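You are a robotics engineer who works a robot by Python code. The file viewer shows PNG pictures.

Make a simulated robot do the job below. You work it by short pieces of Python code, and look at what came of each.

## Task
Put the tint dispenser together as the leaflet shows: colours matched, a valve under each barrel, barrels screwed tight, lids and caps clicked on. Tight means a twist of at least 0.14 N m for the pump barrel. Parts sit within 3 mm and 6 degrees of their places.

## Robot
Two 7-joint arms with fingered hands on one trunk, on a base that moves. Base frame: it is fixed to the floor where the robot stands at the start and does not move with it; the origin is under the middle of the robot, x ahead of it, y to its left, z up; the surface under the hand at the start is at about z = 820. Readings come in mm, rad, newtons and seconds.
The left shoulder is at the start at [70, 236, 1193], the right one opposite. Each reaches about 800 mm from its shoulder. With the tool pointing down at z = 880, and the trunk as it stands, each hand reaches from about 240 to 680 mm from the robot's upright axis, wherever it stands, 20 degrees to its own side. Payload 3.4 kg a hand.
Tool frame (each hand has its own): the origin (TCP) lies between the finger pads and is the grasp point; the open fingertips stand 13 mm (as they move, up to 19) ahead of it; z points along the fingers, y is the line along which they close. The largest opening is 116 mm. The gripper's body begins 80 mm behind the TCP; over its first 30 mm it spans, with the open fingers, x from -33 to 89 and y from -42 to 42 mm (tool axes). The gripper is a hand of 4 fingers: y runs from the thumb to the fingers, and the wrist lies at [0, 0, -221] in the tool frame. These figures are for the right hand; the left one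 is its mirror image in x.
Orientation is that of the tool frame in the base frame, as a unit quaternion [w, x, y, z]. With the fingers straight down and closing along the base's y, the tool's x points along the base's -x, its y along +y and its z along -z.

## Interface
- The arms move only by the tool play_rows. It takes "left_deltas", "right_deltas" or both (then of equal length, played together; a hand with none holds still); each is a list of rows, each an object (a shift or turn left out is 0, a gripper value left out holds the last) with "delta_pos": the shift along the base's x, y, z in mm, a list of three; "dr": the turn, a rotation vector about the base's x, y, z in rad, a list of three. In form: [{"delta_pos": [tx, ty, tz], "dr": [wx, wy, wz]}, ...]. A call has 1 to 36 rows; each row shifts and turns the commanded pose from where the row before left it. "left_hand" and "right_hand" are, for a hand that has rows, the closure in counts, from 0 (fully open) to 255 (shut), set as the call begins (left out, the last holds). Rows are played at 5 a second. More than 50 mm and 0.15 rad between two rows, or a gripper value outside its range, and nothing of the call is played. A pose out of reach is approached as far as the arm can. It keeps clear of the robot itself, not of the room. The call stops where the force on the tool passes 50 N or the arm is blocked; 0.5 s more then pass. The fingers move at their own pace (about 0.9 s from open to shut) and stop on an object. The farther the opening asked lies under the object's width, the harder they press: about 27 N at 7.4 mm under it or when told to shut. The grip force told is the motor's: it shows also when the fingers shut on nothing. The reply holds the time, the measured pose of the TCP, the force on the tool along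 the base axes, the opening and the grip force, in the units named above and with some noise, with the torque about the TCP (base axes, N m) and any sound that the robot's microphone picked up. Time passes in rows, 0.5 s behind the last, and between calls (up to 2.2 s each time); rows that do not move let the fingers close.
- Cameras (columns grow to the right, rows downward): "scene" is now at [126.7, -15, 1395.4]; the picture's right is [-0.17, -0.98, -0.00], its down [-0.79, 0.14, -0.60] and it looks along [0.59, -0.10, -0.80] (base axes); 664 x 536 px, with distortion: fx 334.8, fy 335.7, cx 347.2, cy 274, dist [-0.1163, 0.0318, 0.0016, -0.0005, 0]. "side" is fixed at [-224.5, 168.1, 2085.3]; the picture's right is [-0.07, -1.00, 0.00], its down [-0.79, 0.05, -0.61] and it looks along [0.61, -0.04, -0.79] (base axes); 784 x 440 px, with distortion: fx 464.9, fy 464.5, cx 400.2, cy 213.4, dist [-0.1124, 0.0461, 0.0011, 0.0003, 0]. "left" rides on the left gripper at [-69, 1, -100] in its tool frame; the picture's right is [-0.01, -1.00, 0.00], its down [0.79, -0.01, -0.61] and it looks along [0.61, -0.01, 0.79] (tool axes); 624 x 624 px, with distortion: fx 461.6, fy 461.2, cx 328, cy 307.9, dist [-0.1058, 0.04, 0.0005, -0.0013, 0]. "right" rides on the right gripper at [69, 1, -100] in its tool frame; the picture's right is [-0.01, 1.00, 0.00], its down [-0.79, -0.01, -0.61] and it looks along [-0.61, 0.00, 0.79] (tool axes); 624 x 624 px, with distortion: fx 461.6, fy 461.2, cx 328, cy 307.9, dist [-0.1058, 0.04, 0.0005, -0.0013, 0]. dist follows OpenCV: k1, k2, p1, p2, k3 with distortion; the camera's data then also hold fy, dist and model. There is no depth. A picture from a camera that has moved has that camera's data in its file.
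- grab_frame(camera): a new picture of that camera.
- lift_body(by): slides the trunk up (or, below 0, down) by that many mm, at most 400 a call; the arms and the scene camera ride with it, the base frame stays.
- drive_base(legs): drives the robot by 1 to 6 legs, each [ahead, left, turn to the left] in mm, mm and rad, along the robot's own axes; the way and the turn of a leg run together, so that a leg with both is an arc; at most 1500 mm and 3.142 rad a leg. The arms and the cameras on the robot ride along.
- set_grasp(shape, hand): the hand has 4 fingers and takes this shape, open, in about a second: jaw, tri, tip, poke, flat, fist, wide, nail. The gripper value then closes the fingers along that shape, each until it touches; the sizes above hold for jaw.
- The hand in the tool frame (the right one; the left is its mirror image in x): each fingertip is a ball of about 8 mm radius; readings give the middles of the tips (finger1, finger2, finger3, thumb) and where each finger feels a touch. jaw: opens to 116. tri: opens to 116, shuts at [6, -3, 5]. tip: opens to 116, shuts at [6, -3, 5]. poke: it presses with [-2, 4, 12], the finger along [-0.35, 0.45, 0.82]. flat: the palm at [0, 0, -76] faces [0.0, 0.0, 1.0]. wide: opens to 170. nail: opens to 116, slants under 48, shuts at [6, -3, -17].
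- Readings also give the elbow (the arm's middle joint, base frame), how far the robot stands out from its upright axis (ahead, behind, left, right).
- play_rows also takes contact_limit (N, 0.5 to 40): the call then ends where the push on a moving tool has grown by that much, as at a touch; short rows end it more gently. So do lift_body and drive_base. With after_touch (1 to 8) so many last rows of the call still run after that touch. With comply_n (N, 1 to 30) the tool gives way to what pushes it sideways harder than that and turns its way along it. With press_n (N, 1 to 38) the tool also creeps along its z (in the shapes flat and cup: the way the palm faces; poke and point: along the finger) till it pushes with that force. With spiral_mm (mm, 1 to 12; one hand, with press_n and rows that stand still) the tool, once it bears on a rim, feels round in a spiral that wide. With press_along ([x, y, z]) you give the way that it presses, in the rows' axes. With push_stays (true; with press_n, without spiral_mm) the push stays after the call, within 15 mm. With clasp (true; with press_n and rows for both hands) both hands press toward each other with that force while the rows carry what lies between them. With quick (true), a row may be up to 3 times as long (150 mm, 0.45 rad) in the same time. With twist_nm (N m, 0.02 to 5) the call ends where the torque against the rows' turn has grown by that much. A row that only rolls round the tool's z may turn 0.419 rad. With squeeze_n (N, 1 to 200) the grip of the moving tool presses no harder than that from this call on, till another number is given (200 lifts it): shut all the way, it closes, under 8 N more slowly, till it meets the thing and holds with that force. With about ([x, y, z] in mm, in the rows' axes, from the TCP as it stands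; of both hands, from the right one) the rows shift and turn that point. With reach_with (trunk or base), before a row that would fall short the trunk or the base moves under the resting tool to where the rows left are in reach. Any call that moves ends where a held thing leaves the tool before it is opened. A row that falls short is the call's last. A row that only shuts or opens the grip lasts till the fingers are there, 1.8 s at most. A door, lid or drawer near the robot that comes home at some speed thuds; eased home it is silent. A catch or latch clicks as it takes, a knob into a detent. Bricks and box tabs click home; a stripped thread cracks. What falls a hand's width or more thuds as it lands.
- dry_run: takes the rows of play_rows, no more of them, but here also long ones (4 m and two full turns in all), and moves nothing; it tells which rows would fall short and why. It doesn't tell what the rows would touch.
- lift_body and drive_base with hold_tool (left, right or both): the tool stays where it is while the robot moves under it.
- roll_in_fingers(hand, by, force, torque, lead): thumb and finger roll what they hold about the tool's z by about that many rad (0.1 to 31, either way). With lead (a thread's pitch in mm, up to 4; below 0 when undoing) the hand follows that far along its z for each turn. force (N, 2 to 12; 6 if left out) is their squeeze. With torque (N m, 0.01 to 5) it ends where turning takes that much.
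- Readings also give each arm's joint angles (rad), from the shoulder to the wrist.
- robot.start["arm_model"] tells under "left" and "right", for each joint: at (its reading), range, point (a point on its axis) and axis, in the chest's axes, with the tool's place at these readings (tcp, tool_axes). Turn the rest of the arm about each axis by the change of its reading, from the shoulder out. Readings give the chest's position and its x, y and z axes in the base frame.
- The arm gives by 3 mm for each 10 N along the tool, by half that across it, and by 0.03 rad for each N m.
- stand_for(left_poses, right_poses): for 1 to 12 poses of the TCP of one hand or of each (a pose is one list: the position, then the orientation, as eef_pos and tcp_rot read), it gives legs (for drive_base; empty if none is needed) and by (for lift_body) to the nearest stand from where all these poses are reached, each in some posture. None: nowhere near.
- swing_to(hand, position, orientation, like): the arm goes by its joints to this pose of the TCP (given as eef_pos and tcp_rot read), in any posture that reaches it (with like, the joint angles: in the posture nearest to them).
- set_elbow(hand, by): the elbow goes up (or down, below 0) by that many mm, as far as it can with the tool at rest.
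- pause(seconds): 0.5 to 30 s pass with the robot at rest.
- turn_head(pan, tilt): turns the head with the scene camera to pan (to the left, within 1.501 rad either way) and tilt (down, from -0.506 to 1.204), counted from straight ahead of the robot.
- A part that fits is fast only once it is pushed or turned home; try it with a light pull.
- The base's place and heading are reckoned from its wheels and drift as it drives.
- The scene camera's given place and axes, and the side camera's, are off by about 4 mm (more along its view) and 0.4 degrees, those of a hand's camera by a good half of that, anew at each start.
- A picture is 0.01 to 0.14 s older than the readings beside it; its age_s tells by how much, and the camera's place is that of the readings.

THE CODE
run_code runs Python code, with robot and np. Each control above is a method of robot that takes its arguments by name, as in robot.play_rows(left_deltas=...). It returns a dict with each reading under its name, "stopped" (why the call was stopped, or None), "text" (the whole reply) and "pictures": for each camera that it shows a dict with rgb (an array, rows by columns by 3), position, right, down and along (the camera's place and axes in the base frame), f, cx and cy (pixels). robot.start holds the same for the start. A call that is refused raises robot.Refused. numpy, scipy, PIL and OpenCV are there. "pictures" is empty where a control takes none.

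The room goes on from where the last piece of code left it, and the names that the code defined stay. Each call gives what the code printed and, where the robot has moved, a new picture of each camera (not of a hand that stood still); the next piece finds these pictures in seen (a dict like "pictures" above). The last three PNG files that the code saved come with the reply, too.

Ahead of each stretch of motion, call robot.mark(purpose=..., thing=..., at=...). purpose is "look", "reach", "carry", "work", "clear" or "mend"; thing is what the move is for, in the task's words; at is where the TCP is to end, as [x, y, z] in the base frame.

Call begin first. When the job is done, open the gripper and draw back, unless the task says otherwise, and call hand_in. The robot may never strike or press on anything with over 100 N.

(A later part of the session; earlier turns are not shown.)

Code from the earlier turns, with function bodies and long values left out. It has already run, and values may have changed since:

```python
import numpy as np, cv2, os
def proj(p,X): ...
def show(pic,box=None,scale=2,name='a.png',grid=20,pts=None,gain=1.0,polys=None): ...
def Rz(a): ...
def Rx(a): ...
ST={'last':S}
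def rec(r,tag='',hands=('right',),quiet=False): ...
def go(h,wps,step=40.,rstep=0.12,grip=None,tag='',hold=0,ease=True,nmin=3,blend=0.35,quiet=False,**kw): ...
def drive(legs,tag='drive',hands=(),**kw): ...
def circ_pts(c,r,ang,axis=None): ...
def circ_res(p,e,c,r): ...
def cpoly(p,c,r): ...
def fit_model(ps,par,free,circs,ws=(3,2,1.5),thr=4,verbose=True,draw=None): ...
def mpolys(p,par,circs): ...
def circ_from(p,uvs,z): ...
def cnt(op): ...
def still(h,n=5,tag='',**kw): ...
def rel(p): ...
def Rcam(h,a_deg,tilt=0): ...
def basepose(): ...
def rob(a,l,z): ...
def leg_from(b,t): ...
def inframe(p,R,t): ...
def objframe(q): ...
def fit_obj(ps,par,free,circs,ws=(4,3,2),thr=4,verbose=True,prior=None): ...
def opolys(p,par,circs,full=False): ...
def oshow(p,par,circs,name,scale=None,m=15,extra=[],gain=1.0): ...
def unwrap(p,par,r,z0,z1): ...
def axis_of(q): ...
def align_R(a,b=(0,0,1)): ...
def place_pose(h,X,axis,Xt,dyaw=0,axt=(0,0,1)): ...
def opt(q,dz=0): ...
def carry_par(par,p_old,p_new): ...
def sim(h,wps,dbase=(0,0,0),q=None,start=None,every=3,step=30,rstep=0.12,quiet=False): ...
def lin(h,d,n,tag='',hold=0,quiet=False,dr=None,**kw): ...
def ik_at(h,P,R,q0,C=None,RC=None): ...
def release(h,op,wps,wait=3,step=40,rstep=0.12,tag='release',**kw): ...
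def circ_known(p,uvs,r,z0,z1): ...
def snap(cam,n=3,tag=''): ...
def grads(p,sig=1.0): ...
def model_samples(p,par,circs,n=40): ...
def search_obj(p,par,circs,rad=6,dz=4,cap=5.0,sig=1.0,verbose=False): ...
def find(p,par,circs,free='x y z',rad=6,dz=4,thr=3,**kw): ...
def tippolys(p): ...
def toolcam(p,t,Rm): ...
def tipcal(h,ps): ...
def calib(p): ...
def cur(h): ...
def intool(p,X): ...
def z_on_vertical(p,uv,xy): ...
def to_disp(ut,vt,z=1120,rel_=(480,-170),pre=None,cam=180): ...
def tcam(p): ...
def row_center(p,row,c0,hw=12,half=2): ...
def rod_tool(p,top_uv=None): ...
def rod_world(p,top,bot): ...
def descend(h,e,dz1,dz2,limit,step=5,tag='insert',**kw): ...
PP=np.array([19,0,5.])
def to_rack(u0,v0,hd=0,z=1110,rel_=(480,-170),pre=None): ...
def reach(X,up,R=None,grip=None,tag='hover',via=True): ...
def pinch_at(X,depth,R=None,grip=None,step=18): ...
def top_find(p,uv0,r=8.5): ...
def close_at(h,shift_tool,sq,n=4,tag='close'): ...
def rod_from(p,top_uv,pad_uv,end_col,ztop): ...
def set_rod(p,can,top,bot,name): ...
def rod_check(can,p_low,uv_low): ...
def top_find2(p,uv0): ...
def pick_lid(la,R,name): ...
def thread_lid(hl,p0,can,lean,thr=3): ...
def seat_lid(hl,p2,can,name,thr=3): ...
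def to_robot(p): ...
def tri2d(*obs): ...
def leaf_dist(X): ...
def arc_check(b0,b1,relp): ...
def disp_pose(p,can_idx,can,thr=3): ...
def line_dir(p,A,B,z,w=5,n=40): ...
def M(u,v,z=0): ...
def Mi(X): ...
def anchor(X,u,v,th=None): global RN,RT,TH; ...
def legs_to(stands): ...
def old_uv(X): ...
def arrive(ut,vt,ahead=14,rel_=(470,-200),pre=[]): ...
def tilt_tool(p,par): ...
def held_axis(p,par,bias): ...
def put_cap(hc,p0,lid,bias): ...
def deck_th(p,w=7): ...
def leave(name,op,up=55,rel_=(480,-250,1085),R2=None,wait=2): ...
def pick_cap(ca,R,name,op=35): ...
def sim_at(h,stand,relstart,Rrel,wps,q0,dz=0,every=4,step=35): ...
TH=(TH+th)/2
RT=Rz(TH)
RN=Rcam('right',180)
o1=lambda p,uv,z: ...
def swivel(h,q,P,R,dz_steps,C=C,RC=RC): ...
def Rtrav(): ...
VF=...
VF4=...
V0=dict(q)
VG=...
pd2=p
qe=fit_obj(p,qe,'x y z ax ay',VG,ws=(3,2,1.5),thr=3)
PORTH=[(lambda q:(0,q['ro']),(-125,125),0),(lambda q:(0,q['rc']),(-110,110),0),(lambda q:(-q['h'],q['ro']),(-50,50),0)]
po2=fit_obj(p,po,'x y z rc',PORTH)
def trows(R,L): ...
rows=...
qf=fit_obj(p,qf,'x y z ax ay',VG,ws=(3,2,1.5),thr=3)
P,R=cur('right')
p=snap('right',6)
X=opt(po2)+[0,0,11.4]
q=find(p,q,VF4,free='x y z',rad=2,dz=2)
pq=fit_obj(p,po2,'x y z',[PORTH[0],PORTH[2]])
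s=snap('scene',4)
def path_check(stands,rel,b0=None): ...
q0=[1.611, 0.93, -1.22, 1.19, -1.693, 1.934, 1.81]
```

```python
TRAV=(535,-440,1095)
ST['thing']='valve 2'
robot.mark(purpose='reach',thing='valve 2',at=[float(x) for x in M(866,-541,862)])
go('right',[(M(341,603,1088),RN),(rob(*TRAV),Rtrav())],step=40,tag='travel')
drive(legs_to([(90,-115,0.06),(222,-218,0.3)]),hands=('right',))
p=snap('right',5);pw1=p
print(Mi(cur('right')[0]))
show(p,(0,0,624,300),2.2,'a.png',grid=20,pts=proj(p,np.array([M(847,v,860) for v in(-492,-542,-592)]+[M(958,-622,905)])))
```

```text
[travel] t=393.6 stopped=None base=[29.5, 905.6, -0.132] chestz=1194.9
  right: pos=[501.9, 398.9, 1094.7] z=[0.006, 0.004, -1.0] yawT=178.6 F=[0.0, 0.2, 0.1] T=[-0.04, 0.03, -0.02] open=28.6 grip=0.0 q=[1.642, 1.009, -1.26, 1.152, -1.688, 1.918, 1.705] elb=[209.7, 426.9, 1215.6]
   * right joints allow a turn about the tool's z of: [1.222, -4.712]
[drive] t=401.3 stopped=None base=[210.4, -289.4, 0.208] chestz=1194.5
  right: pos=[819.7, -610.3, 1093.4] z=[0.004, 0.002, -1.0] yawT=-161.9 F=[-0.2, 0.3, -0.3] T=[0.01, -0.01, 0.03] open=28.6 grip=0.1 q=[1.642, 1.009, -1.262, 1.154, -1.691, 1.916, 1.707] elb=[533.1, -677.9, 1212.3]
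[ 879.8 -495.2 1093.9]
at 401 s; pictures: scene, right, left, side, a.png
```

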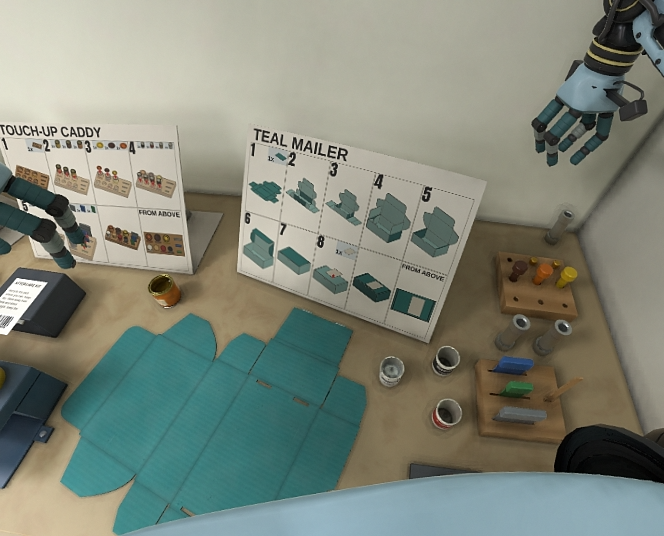

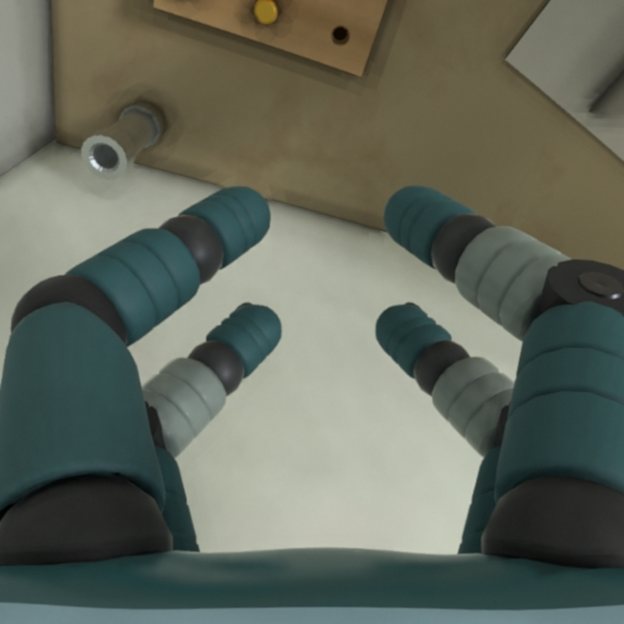

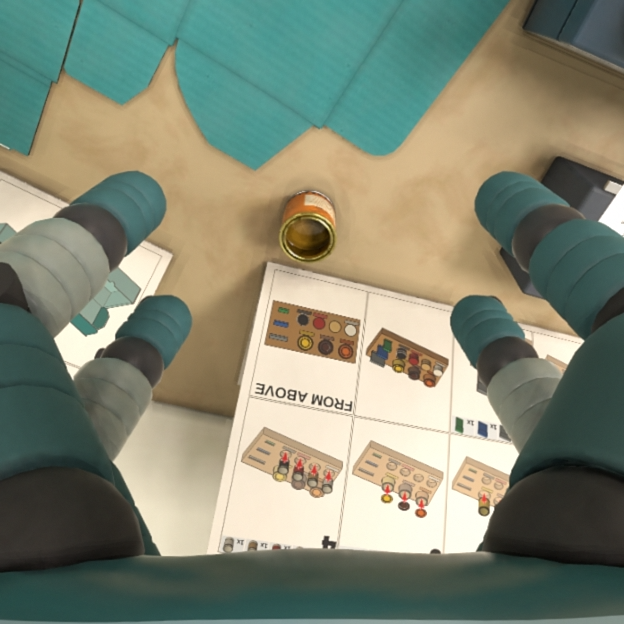

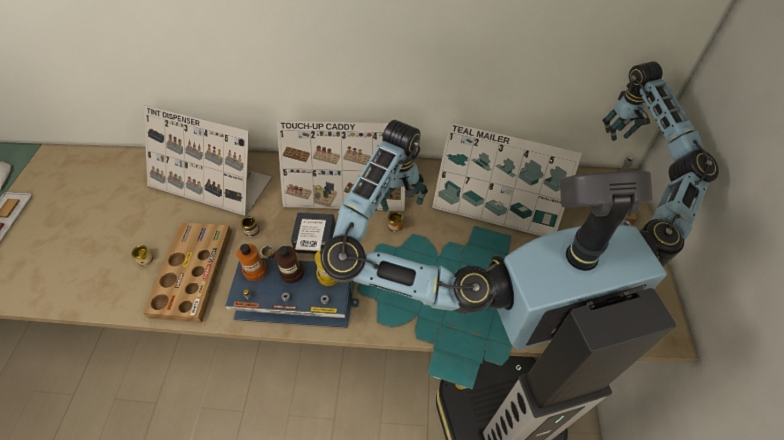

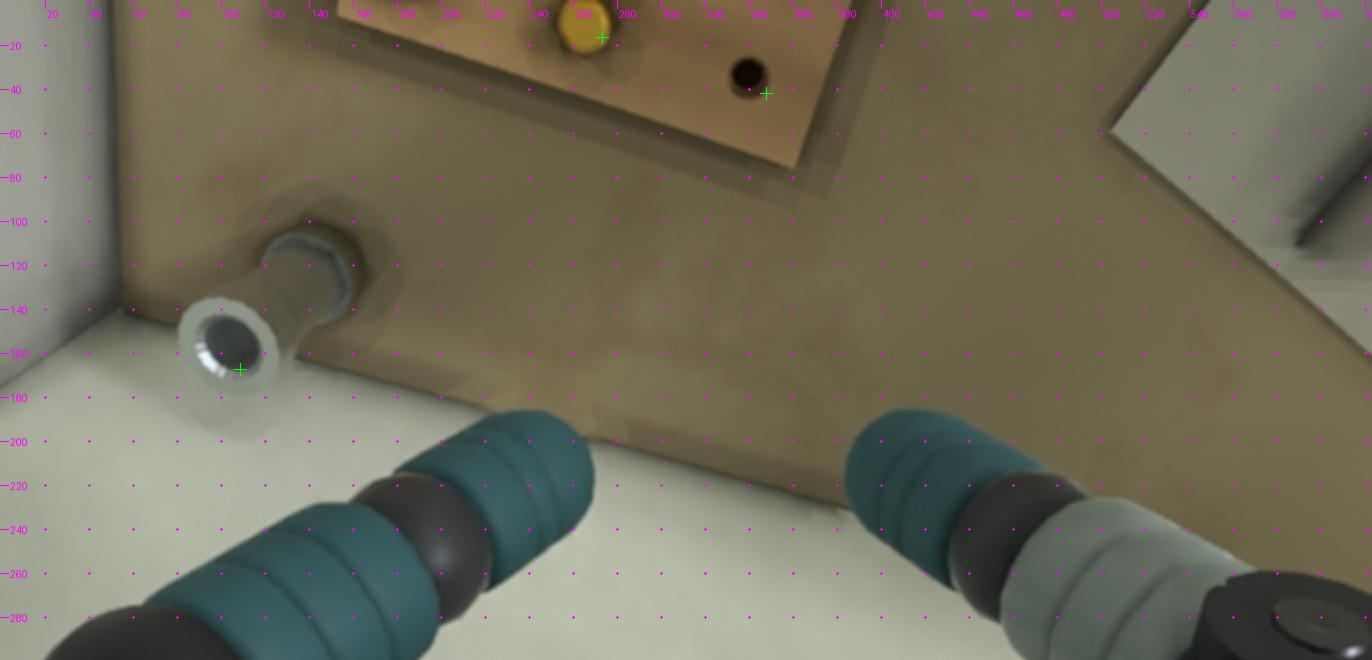

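```python
Xv=o1(p,(265.5,10.7),859.5);print(Mi(Xv));anchor(Xv,847,-542)
print('corner',Mi(o1(p,(361,75),848.7)),Mi(o1(p,(154,8),848.7)),'base',Mi(np.r_[basepose()[:2],0]))
b3=o1(p,(103.5,155),903);print('barrel3',Mi(b3),Mi(o1(p,(140,125),825)))
Ph=Xv-RN@PP+[0,0,20]
wps=[(Ph+[0,0,70],RN),(Ph,RN)]
o=sim('right',wps,quiet=True);ev=min(Mi(x[1][3])[1] for x in o);print('elbow vmin',ev,'err',o[-1][2])
if ev>-628:
    robot.mark(purpose='reach',thing='valve 2',at=[float(x) for x in Ph-[0,0,22]])
    go('right',wps,step=35,tag='hover')
    p=snap('right',6);pw2=p
    q=dict(V0);q.update(x=Xv[0],y=Xv[1],z=859.8);va=find(p,q,VF4,free='x y z',rad=5,dz=2);print(intool(p,opt(va)),Mi(opt(va)))
    oshow(p,va,VF4,'a.png',gain=1.3)
```

```text
[ 845.4 -547.5  859.5]
anchor shift [-1.6 -5.5  0. ] TH -0.1089
corner [ 866.9 -470.3  848.7] [ 867.3 -613.3  848.7] base [ 241.6 -237.     0. ]
barrel3 [ 952.9 -621.1  903. ] [ 956.7 -622.7  825. ]
elbow vmin -628.6175373626653 err 0.0006848396619016712
at 401 s; pictures: none, as the robot has not moved
```

```python
wps=[(Ph+RT@[8,22,75],Rcam('right',186)),(Ph,RN)]
o=sim('right',wps,quiet=True);ev=min(Mi(x[1][3])[1] for x in o);print('elbow vmin',ev,'err',o[-1][2])
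robot.mark(purpose='reach',thing='valve 2',at=[float(x) for x in Ph-[0,0,22]])
go('right',wps,step=33,tag='hover')
p=snap('right',6);pw2=p
q=dict(V0);q.update(x=Xv[0],y=Xv[1],z=859.8);va=find(p,q,VF4,free='x y z',rad=5,dz=2);print(intool(p,opt(va)),Mi(opt(va)))
oshow(p,va,VF4,'a.png',gain=1.3)
```

```text
elbow vmin -623.6461714186519 err 0.0005703426446620563
[hover] t=404.1 stopped=None base=[210.4, -289.5, 0.208] chestz=1193.4
  right: pos=[795.7, -661.4, 884.3] z=[0.004, -0.0, -1.0] yawT=179.9 F=[0.2, -0.1, -0.7] T=[0.0, 0.0, -0.02] open=28.6 grip=0.0 q=[1.197, 1.183, -1.333, 1.253, -1.672, 1.419, 1.951] elb=[496.2, -714.5, 1153.1]
   * right joints allow a turn about the tool's z of: [1.047, -4.887]
{'x': 778.51, 'y': -658.72, 'z': 859.29, 'r': 7.38, 'h': 11.43, 'c': 1.33, 'rt': 5.86, 'ax': 0.0, 'ay': 0.0} n 149 inl 132 med 0.19
[17.9  0.8 24.5] [ 846.5 -542.4  859.3]
at 404 s; pictures: scene, right, side, a.png
```

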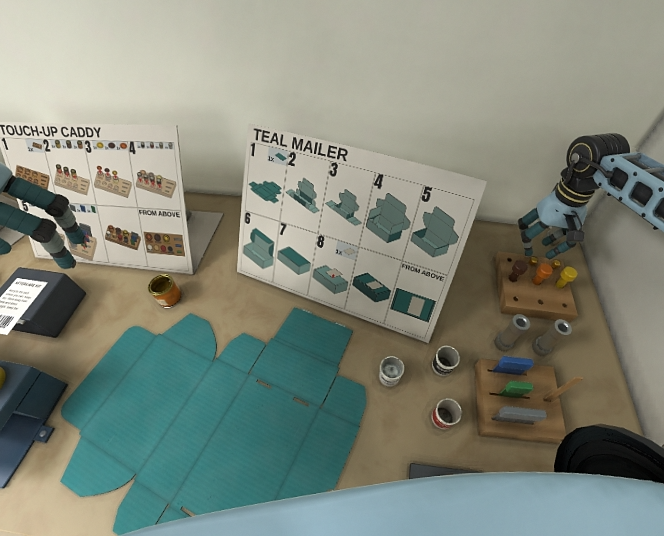

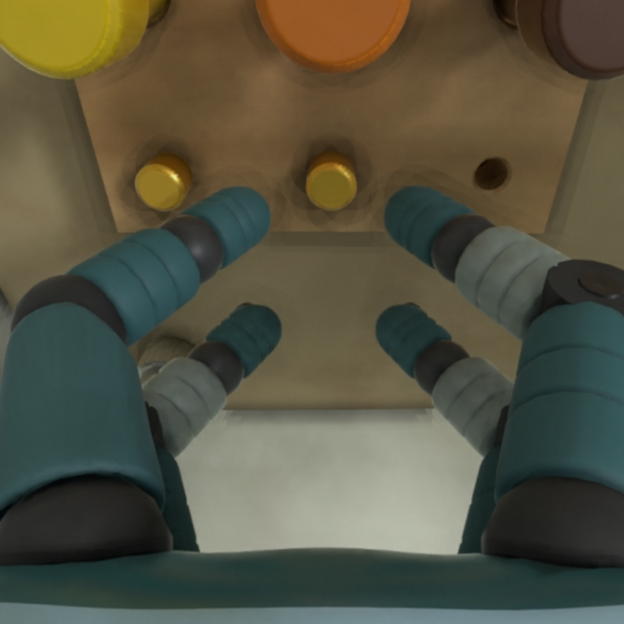

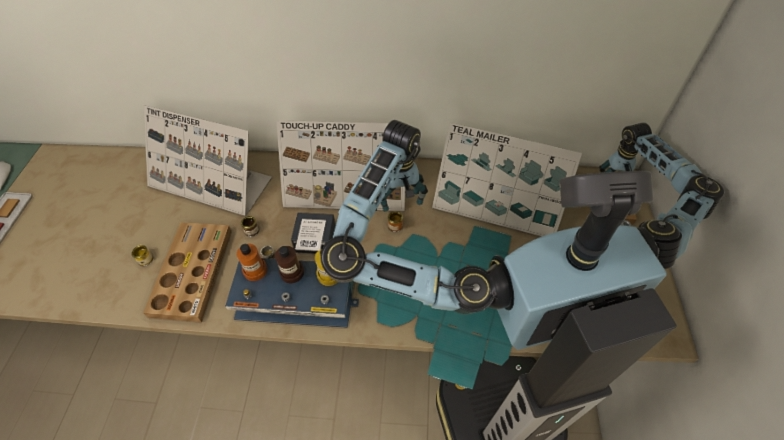

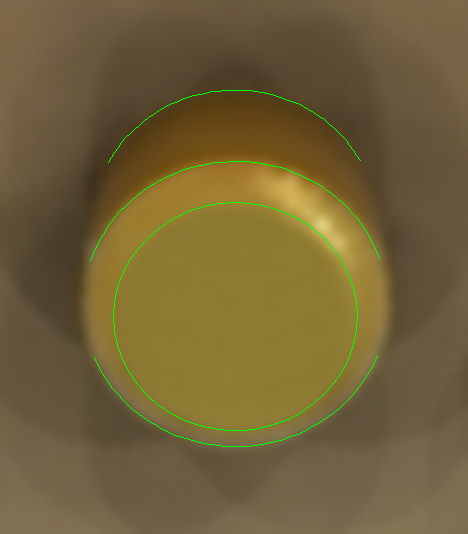

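```python
def valve_down(va,p):
    t=intool(p,opt(va));R=cur('right')[1];dz=t[2]-2.1
    n=int(np.ceil((dz-3.5)/5.))
    rows=trows(R,[((t[0]-19.0)/n,t[1]/n,(dz-3.5)/n)]*n+[(0,0,1.4)]*5)
    r=rec(robot.play_rows(right_deltas=rows,contact_limit=2),'touch')
    p=snap('right',6);vb=find(p,va,VF4,free='x y z',rad=2,dz=1);t=intool(p,opt(vb));print('in tool',t)
    return p,vb,t
p,vb,t=valve_down(va,p);pw3=p
if abs(t[0]-19)<1.5 and abs(t[1])<1.5 and t[2]<3.2:
    r=close_at('right',(t[0]-19.0,0,0.5),4.5,n=7)
    print(r.get('right_fingertips'))
    p=snap('right',6);pw4=p
    vc=fit_obj(p,vb,'x y',VF,ws=(3,2,1.5),thr=2);print(intool(p,opt(vc)));oshow(p,vc,VF,'a.png',gain=1.3)
```

```text
[touch] t=406.5 stopped=stopped in row 9 (right hand): the force on the tool changed by as much as was asked; the commanded pose now lies on the row's line, as far along as the tool got base=[210.4, -289.5, 0.208] chestz=1193.4
  right: pos=[799.1, -657.9, 861.4] z=[0.004, -0.002, -1.0] yawT=180.0 F=[0.6, 0.3, 0.2] T=[-0.01, 0.03, -0.03] open=28.6 grip=0.0 q=[1.162, 1.15, -1.342, 1.213, -1.677, 1.372, 1.943] elb=[502.3, -709.3, 1143.3]
   * right joints allow a turn about the tool's z of: [1.047, -4.887]
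   * stopped in row 9 (right hand): the force on the tool changed by as much as was asked; the commanded pose now lies on the row's line, as far along as the tool got
{'x': 779.16, 'y': -658.49, 'z': 859.42, 'r': 7.38, 'h': 11.43, 'c': 1.33, 'rt': 5.86, 'ax': 0.0, 'ay': 0.0} n 158 inl 143 med 0.18
in tool [19.9 -1.7  2.5]
at 407 s; pictures: scene, right, side
```

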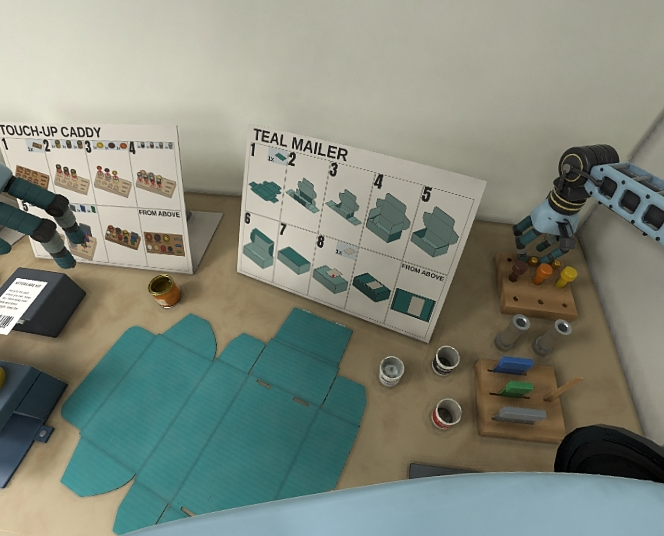

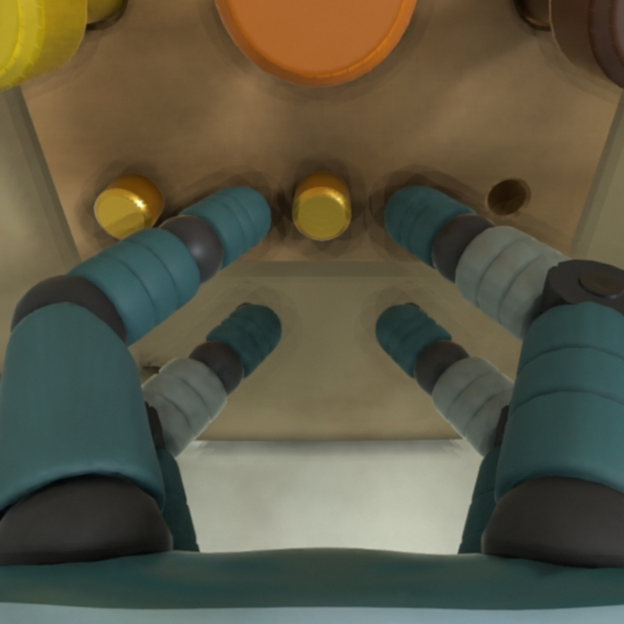

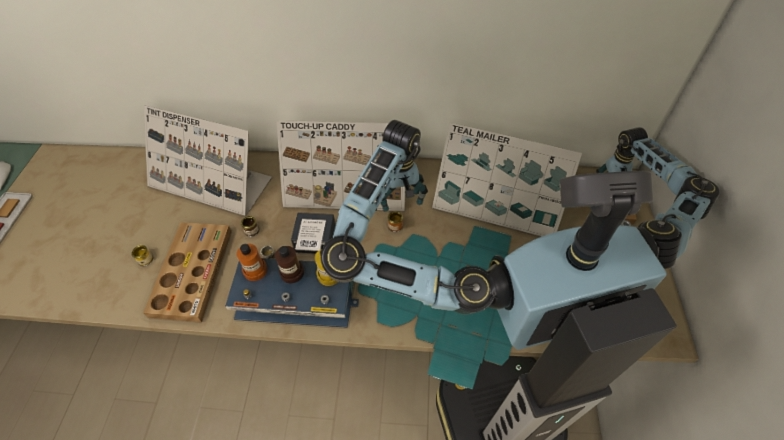

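```python
r=close_at('right',(0.8,-1.5,0.4),4.5,n=7)
print(r.get('right_fingertips'))
p=snap('right',6);pw4=p
vc=find(p,vb,VF,free='x y',rad=2,thr=2);print(intool(p,opt(vc)));oshow(p,vc,VF,'a.png',gain=1.3)
```

```text
[close] t=408.4 stopped=None base=[210.4, -289.5, 0.208] chestz=1193.4
  right: pos=[798.7, -661.2, 862.6] z=[0.002, -0.002, -1.0] yawT=180.0 F=[-0.1, -1.4, 1.6] T=[-0.01, 0.06, 0.02] open=6.6 grip=4.0 q=[1.161, 1.154, -1.342, 1.213, -1.676, 1.372, 1.941] elb=[502.3, -709.3, 1143.3]
   * left_mean force: [0.13, 0.09, 0.31]
   * right_mean force: [0.0, -0.87, 2.14]
   * right_touch: [[18.6, 8.8, 4.2], -, -, [19.4, -8.6, 7.7]]
   * right joints allow a turn about the tool's z of: [1.047, -4.887]
[[18.7, 14.8, 4.4], [-18.6, 6.9, 5.0], [-18.5, -5.6, 4.1], [19.1, -11.2, 4.2]]
{'x': 779.54, 'y': -658.03, 'z': 859.42, 'r': 7.38, 'h': 11.43, 'c': 1.33, 'rt': 5.86, 'ax': 0.0, 'ay': 0.0} n 150 inl 115 med 0.34
[18.7  1.2  2.7]
at 408 s; pictures: scene, right, side, a.png
```

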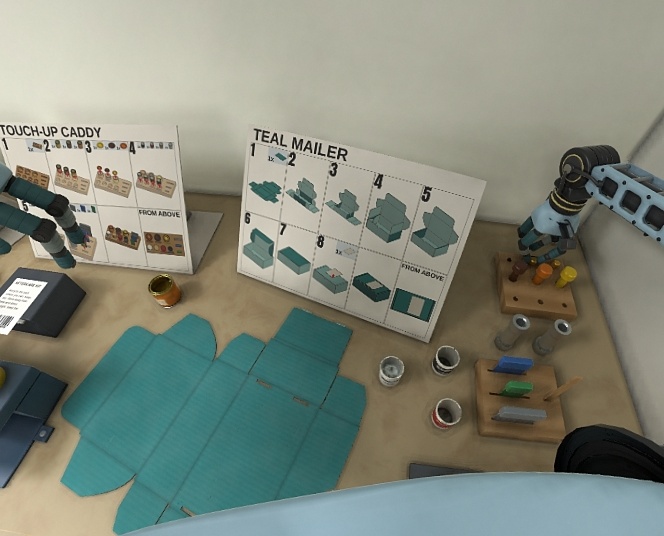

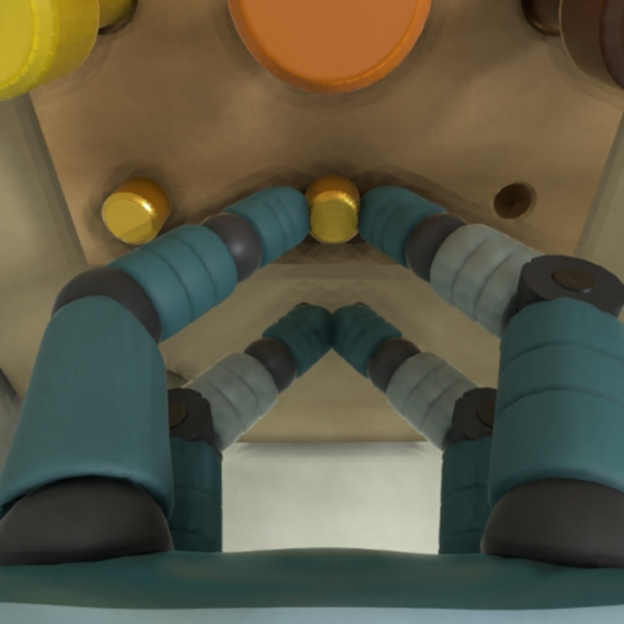

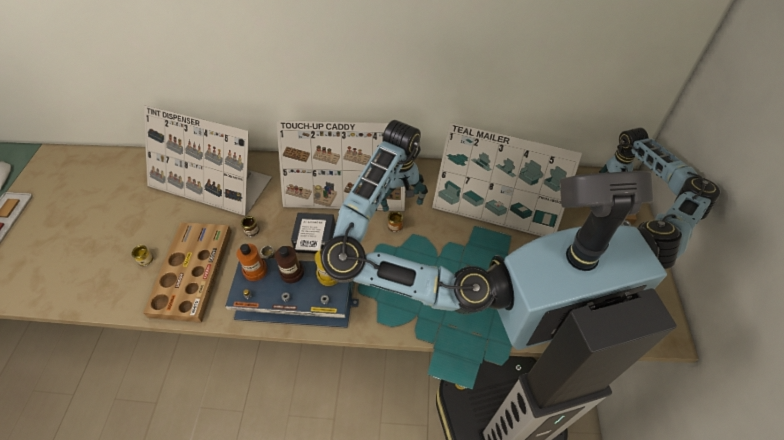

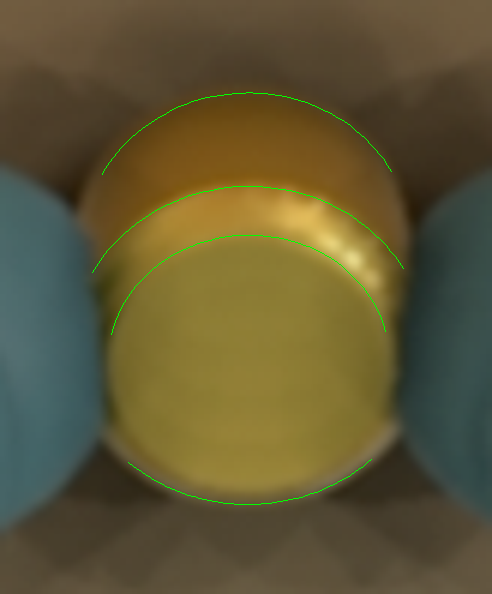

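```python
robot.mark(purpose='carry',thing='valve 2',at=[float(x) for x in M(347,495,940)])
R=cur('right')[1]
r=rec(robot.play_rows(right_deltas=trows(R,[(0,0.5,-3),(0,0,-5),(0,0,-7),(0,0,-10),(0,0,-12),(0,0,-10)])),'lift')
p=snap('right',6);pw5=p
VS=[(lambda q:(0,q['rt']),(-75,75),0),(lambda q:(-q['c'],q['r']),(-60,60),0),(lambda q:(-q['c'],q['r']),(140,220),0),(lambda q:(-25,4.3),(-45,45),0)]
vd=carry_par(vc,pw4,p);vd=find(p,vd,VS[:3],free='x y',rad=2,thr=2);print(intool(p,opt(vd)))
show(p,(280,150,380,260),8,'a.png',grid=20,gain=1.3,polys=opolys(p,vd,VS))
```

```text
[lift] t=410.2 stopped=None base=[210.4, -289.4, 0.208] chestz=1193.4
  right: pos=[797.9, -660.1, 909.3] z=[0.004, -0.0, -1.0] yawT=180.0 F=[0.0, 0.4, -0.9] T=[0.01, 0.02, 0.02] open=6.0 grip=4.8 q=[1.232, 1.197, -1.304, 1.278, -1.676, 1.482, 1.958] elb=[493.3, -718.3, 1160.9]
   * right_touch: [[18.4, 8.9, 3.9], -, -, [19.0, -5.7, 5.0]]
   * right joints allow a turn about the tool's z of: [1.047, -4.887]
{'x': 778.95, 'y': -656.87, 'z': 907.05, 'r': 7.38, 'h': 11.43, 'c': 1.33, 'rt': 5.86, 'ax': -0.21, 'ay': -0.24} n 109 inl 66 med 0.57
[18.8  1.7  2.7]
at 410 s; pictures: scene, right, side, a.png
```

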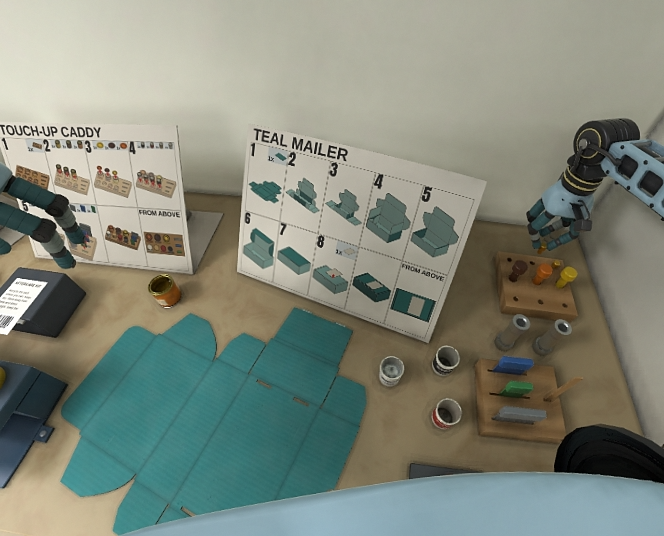

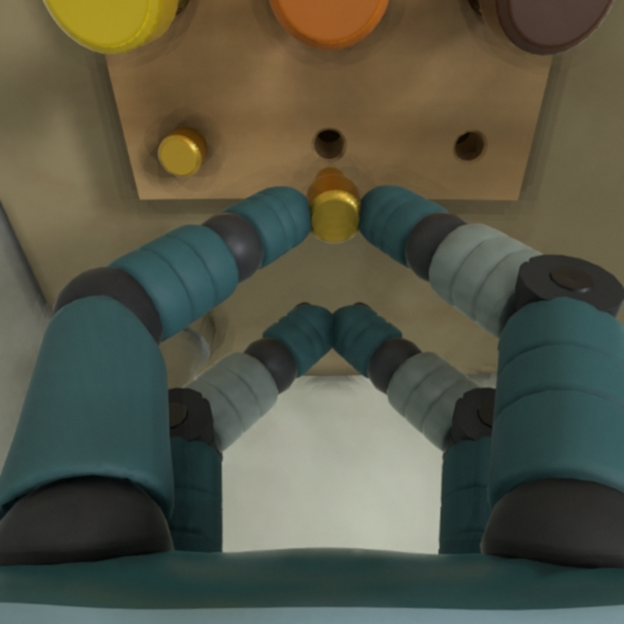

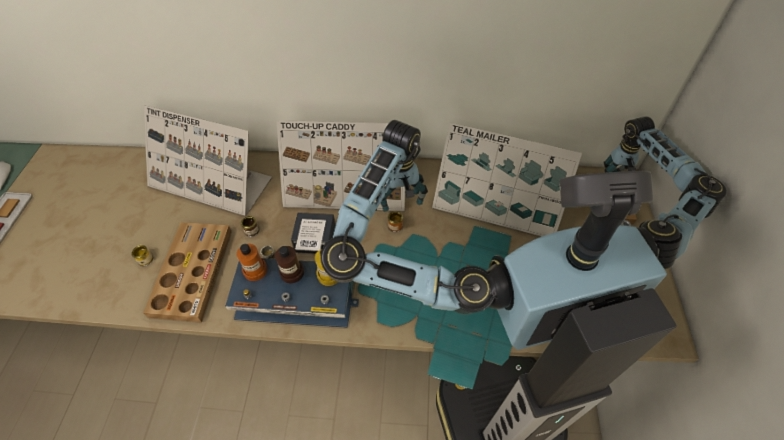

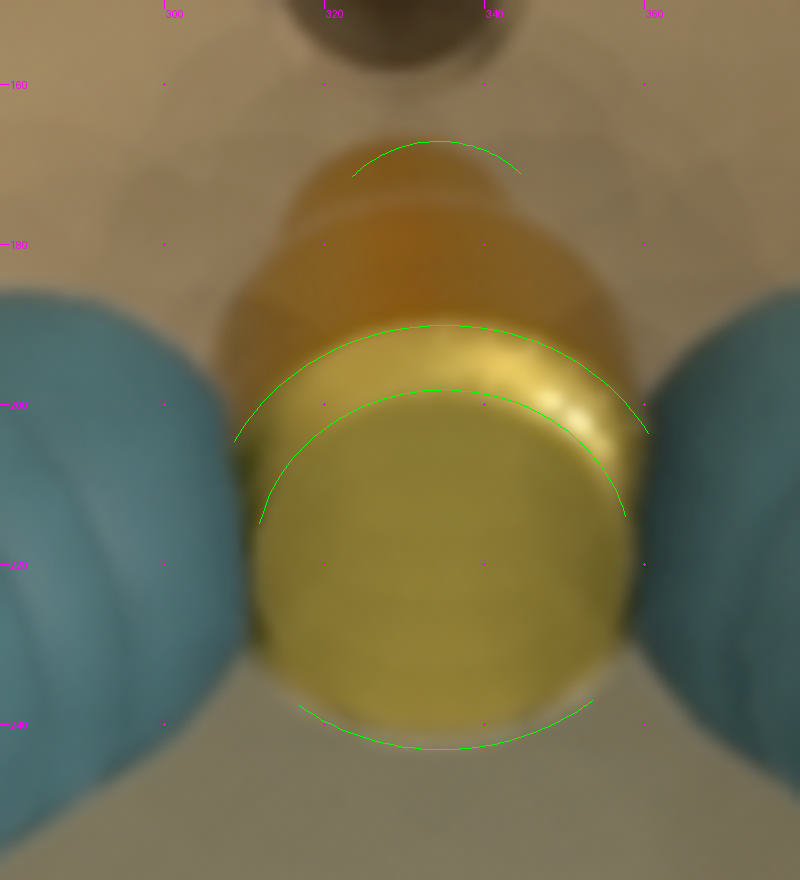

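```python
go('right',[(cur('right')[0]+RT@[8,20,70],Rcam('right',186)),(rob(*TRAV),Rtrav())],step=35,tag='up')
print(ST['last'].get('right_touch'))
drive(legs_to([(90,-115,0.06),(-80,860,0)]),hands=('right',))
p=snap('right',5);pe1=p
print(Mi(cur('right')[0]))
show(p,(0,0,624,280),2.2,'a.png',grid=20,pts=proj(p,np.array([M(411,v,1008.7) for v in(385,495,605)])))
```

```text
[up] t=412.3 stopped=None base=[210.4, -289.5, 0.208] chestz=1193.4
  right: pos=[825.7, -608.6, 1092.7] z=[-0.002, -0.002, -1.0] yawT=-161.6 F=[0.5, 0.1, -0.4] T=[0.01, 0.01, 0.02] open=5.6 grip=4.3 q=[1.611, 0.969, -1.199, 1.101, -1.742, 1.937, 1.677] elb=[545.2, -671.2, 1212.0]
   * right_touch: [[19.3, 9.2, 4.3], -, -, [18.6, -5.5, 4.9]]
   * right joints allow a turn about the tool's z of: [1.222, -4.538]
[[19.3, 9.2, 4.3], None, None, [18.6, -5.5, 4.9]]
[drive] t=419.2 stopped=None base=[-0.6, 850.8, -0.102] chestz=1194.4
  right: pos=[482.3, 353.6, 1093.7] z=[-0.002, 0.0, -1.0] yawT=180.2 F=[0.3, 0.2, -0.7] T=[0.0, -0.01, 0.02] open=5.5 grip=4.5 q=[1.611, 0.969, -1.199, 1.101, -1.742, 1.937, 1.676] elb=[198.1, 383.7, 1212.3]
   * right_touch: [[19.5, 9.6, 3.7], -, -, [19.2, -6.1, 4.5]]
[ 442.8  432.6 1093.7]
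at 419 s; pictures: scene, right, left, side, a.png
```

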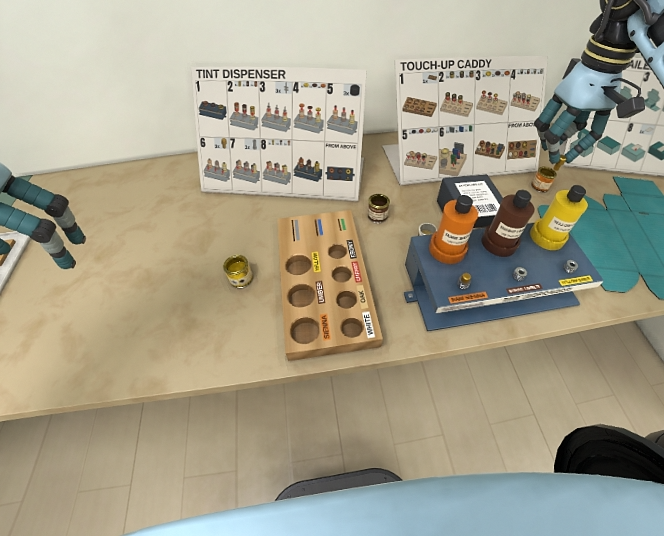

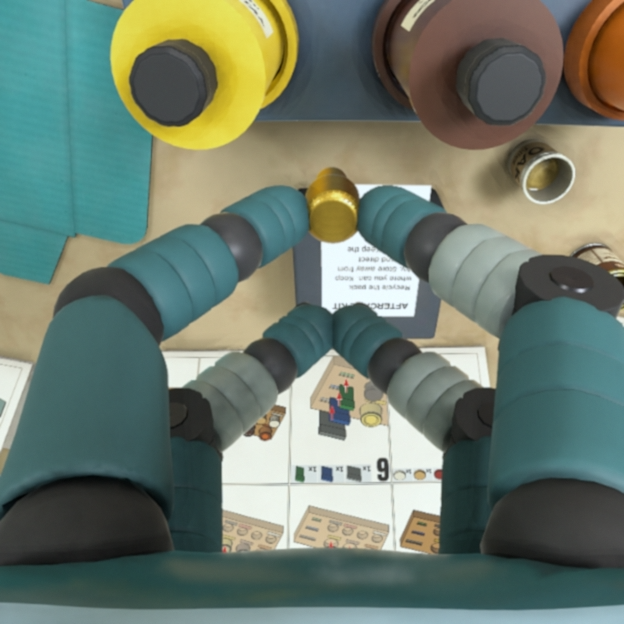

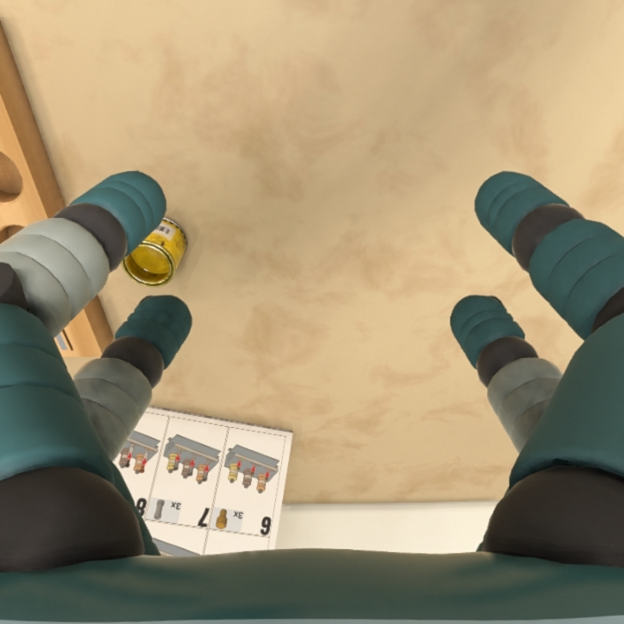

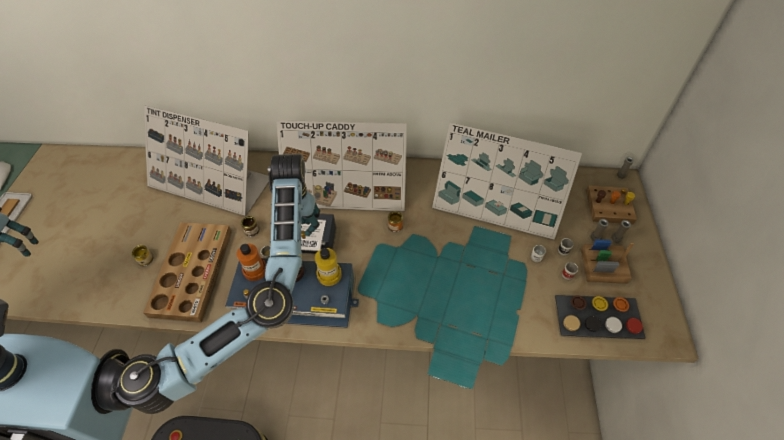

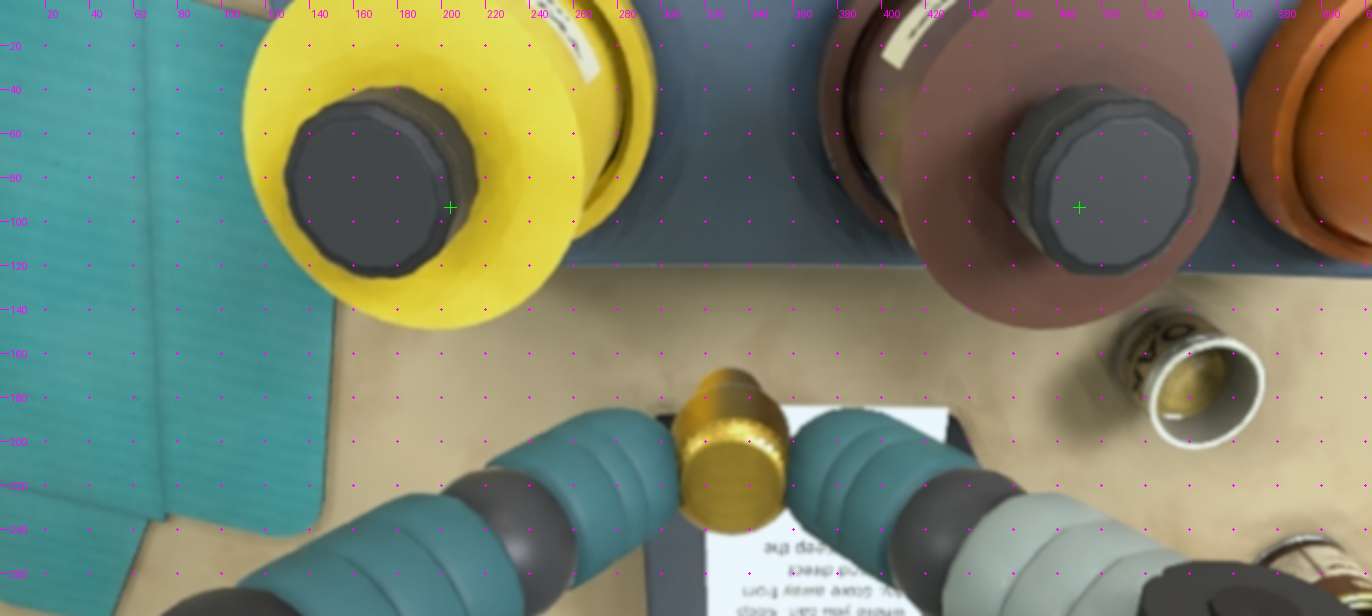

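```python
def anchor_lid(p,uv,v):
    X=o1(p,uv,1008.7);lb=find(p,dict(x=X[0],y=X[1],z=1008.7,r=29.3),[(lambda q:(0,q['r']),(90,270),0)],free='x y',rad=8)
    anchor(opt(lb),411,v)
    try: th=deck_th(p)
    except Exception as e: th=TH;print('no deck edge')
    anchor(opt(lb),411,v,th);return lb
def over_port(v,name,z=973):
    robot.mark(purpose='carry',thing=name,at=[float(x) for x in M(347,v,941)])
    v0=Mi(cur('right')[0])[1]
    go('right',[(M(344,v+(v0-v)*0.12,1085),RN),(M(343,v,1020),RN),(M(347,v,z),RN)],step=32,tag='over port')
    p=snap('right',6);X=M(328,v,925.6)
    po=find(p,dict(x=X[0],y=X[1],z=925.6,ro=10.65,rc=5.95,h=13.),PORTH,free='x y z',rad=5,dz=1.5);print(Mi(opt(po)),intool(p,opt(po)))
    return p,po
lb=anchor_lid(p,(486,60),495)
p,po=over_port(495,'valve 2');pe2=p
ve=carry_par(vd,pw5,p);ve=find(p,ve,VS[:3],free='x y',rad=2,thr=2);print(intool(p,opt(ve)))
show(p,(280,110,380,260),7,'a.png',grid=10,polys=opolys(p,ve,VS)+opolys(p,po,PORTH))
```

```text
{'x': 450.73, 'y': 417.33, 'z': 1008.7, 'r': 29.3} n 47 inl 42 med 0.28
anchor shift [-7.3 -3.4  0. ] TH -0.1089
deck edge u 454.7 dth deg -0.28 n 50 span 221
anchor shift [-2.4  2.   0. ] TH -0.1137
[over port] t=421.8 stopped=None base=[-0.7, 850.8, -0.102] chestz=1194.4
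  right: pos=[388.3, 423.9, 973.4] z=[0.0, 0.002, -1.0] yawT=180.0 F=[0.4, -0.5, 0.1] T=[0.01, -0.02, 0.02] open=5.5 grip=4.3 q=[1.26, 1.379, -1.225, 1.868, -1.614, 1.625, 2.056] elb=[92.7, 340.4, 1180.6]
   * right_touch: [[18.8, 7.3, 4.3], -, -, [18.8, -6.6, 5.2]]
   * right joints allow a turn about the tool's z of: [0.873, -5.061]
{'x': 369.09, 'y': 425.58, 'z': 925.62, 'ro': 10.65, 'rc': 5.95, 'h': 13.0} n 114 inl 92 med 0.28
[329.  493.9 925.6] [18.9 -0.9 47.4]
{'x': 369.68, 'y': 427.01, 'z': 970.26, 'r': 7.38, 'h': 11.43, 'c': 1.33, 'rt': 5.86, 'ax': 0.13, 'ay': -0.44} n 102 inl 56 med 0.66
[18.5  0.6  2.7]
at 422 s; pictures: scene, right, side, a.png
```

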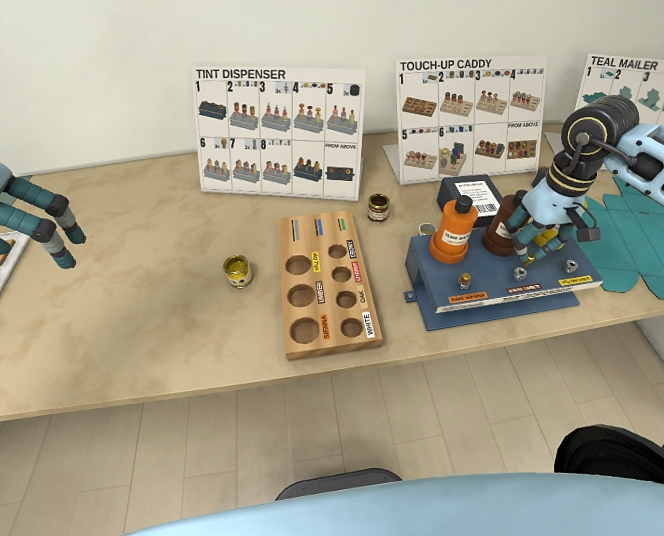

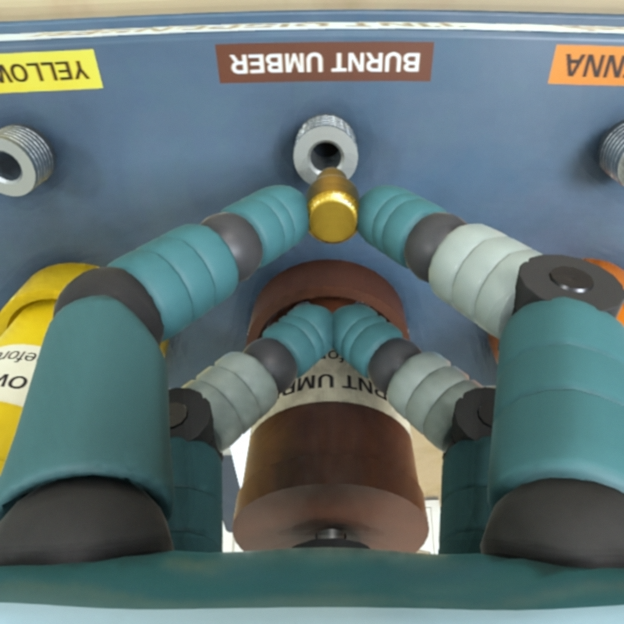

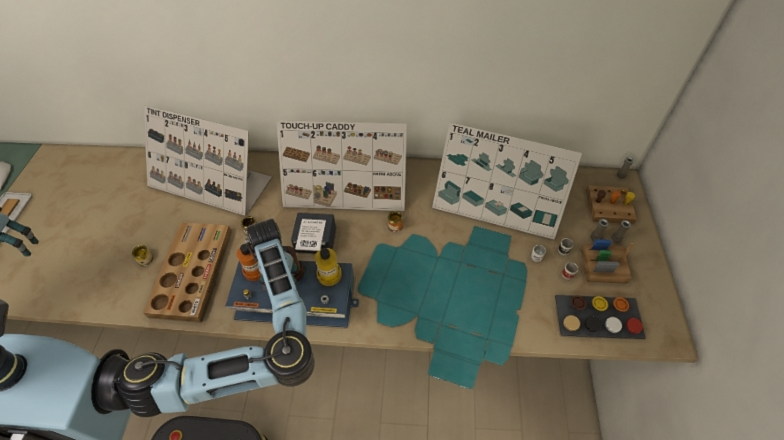

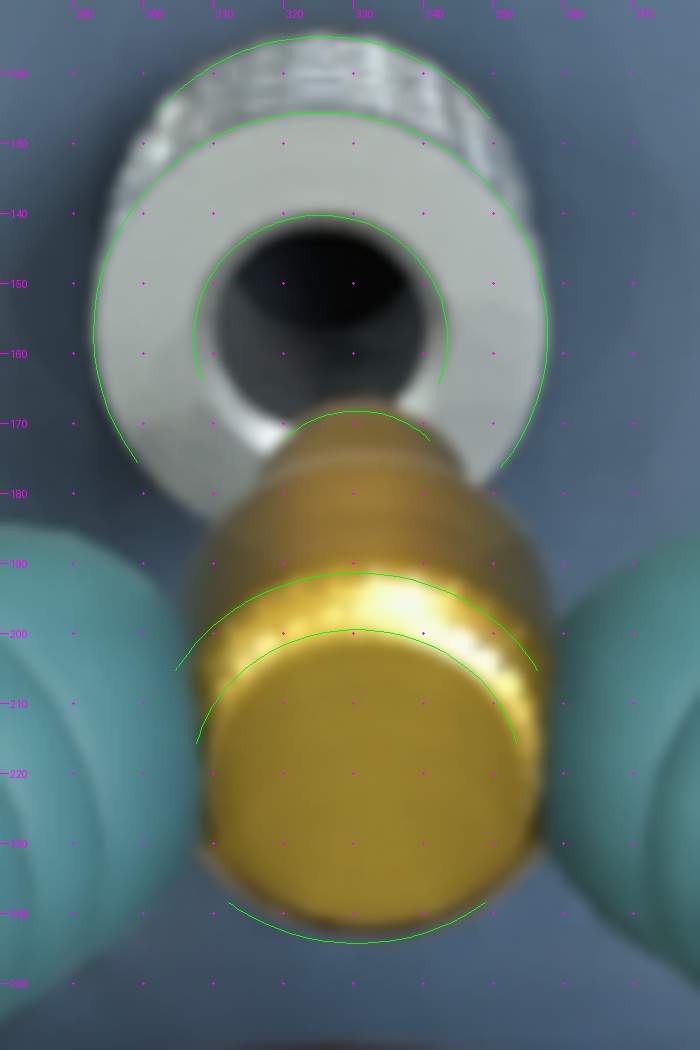

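```python
PORTO=[(lambda q:(0,q['ro']),(-75,75),0),(lambda q:(-q['h'],q['ro']),(-50,50),0)]
def valve_in(p,po,tip,ztop=2.7):
    t=intool(p,opt(po));R=cur('right')[1];gap=t[2]-(ztop+25)
    rec(robot.play_rows(right_deltas=trows(R,[((t[0]-tip[0])/2,(t[1]-tip[1])/2,(gap-3.5)/2)]*2)),'near')
    p=snap('right',6);p2=fit_obj(p,search_obj(p,po,PORTO,2.5,0),'x y',PORTO,ws=(2,1.5));t=intool(p,opt(p2));print('port in tool',t)
    e=t[:2]-np.array(tip);d=t[2]-(ztop+11.4)-0.8
    if np.abs(e).max()<0.6: e*=0
    if np.abs(e).max()>2.5: print('off',e);return p,p2
    rows=trows(R,[(e[0]*0.8,e[1]*0.8,1.5),(0,0,2)]+[(0,0,(d-3.5)/5)]*5)
    rec(robot.play_rows(right_deltas=rows,contact_limit=2),'insert')
    p=snap('right',6);p3=fit_obj(p,search_obj(p,p2,PORTO,2.5,0),'x y',PORTO,ws=(2,1.5));print('port in tool',intool(p,opt(p3)))
    show(p,(280,130,380,260),6,'a.png',grid=0,polys=opolys(p,p3,PORTO))
    return p,p3
p,p3=valve_in(p,po,(19.1,0.9))
```

```text
[near] t=422.6 stopped=None base=[-0.7, 850.8, -0.102] chestz=1194.4
  right: pos=[388.3, 421.9, 957.0] z=[0.0, 0.002, -1.0] yawT=180.0 F=[-0.9, 0.6, -0.2] T=[-0.01, 0.0, 0.0] open=5.5 grip=4.0 q=[1.23, 1.382, -1.241, 1.864, -1.632, 1.583, 2.051] elb=[91.3, 342.5, 1176.6]
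   * right_touch: [[19.5, 7.6, 3.4], -, -, [19.3, -6.1, 5.2]]
   * right joints allow a turn about the tool's z of: [0.873, -5.061]
{'x': 368.93, 'y': 424.83, 'z': 925.62, 'ro': 10.65, 'rc': 5.95, 'h': 13.0} n 89 inl 68 med 0.33
port in tool [18.6  1.1 31.9]
[insert] t=424.5 stopped=None base=[-0.7, 850.8, -0.102] chestz=1194.4
  right: pos=[387.8, 422.8, 941.2] z=[0.0, 0.002, -1.0] yawT=180.0 F=[0.8, -0.6, 0.1] T=[-0.03, 0.03, 0.01] open=5.5 grip=4.6 q=[1.201, 1.377, -1.257, 1.857, -1.651, 1.539, 2.049] elb=[95.0, 339.6, 1175.4]
   * right_touch: [[18.9, 8.2, 4.3], -, -, [18.7, -6.1, 4.8]]
   * right joints allow a turn about the tool's z of: [0.873, -5.061]
{'x': 368.56, 'y': 425.83, 'z': 925.62, 'ro': 10.65, 'rc': 5.95, 'h': 13.0} n 83 inl 55 med 0.43
port in tool [19.4  0.8 15.2]
at 425 s; pictures: scene, right, side, a.png
```

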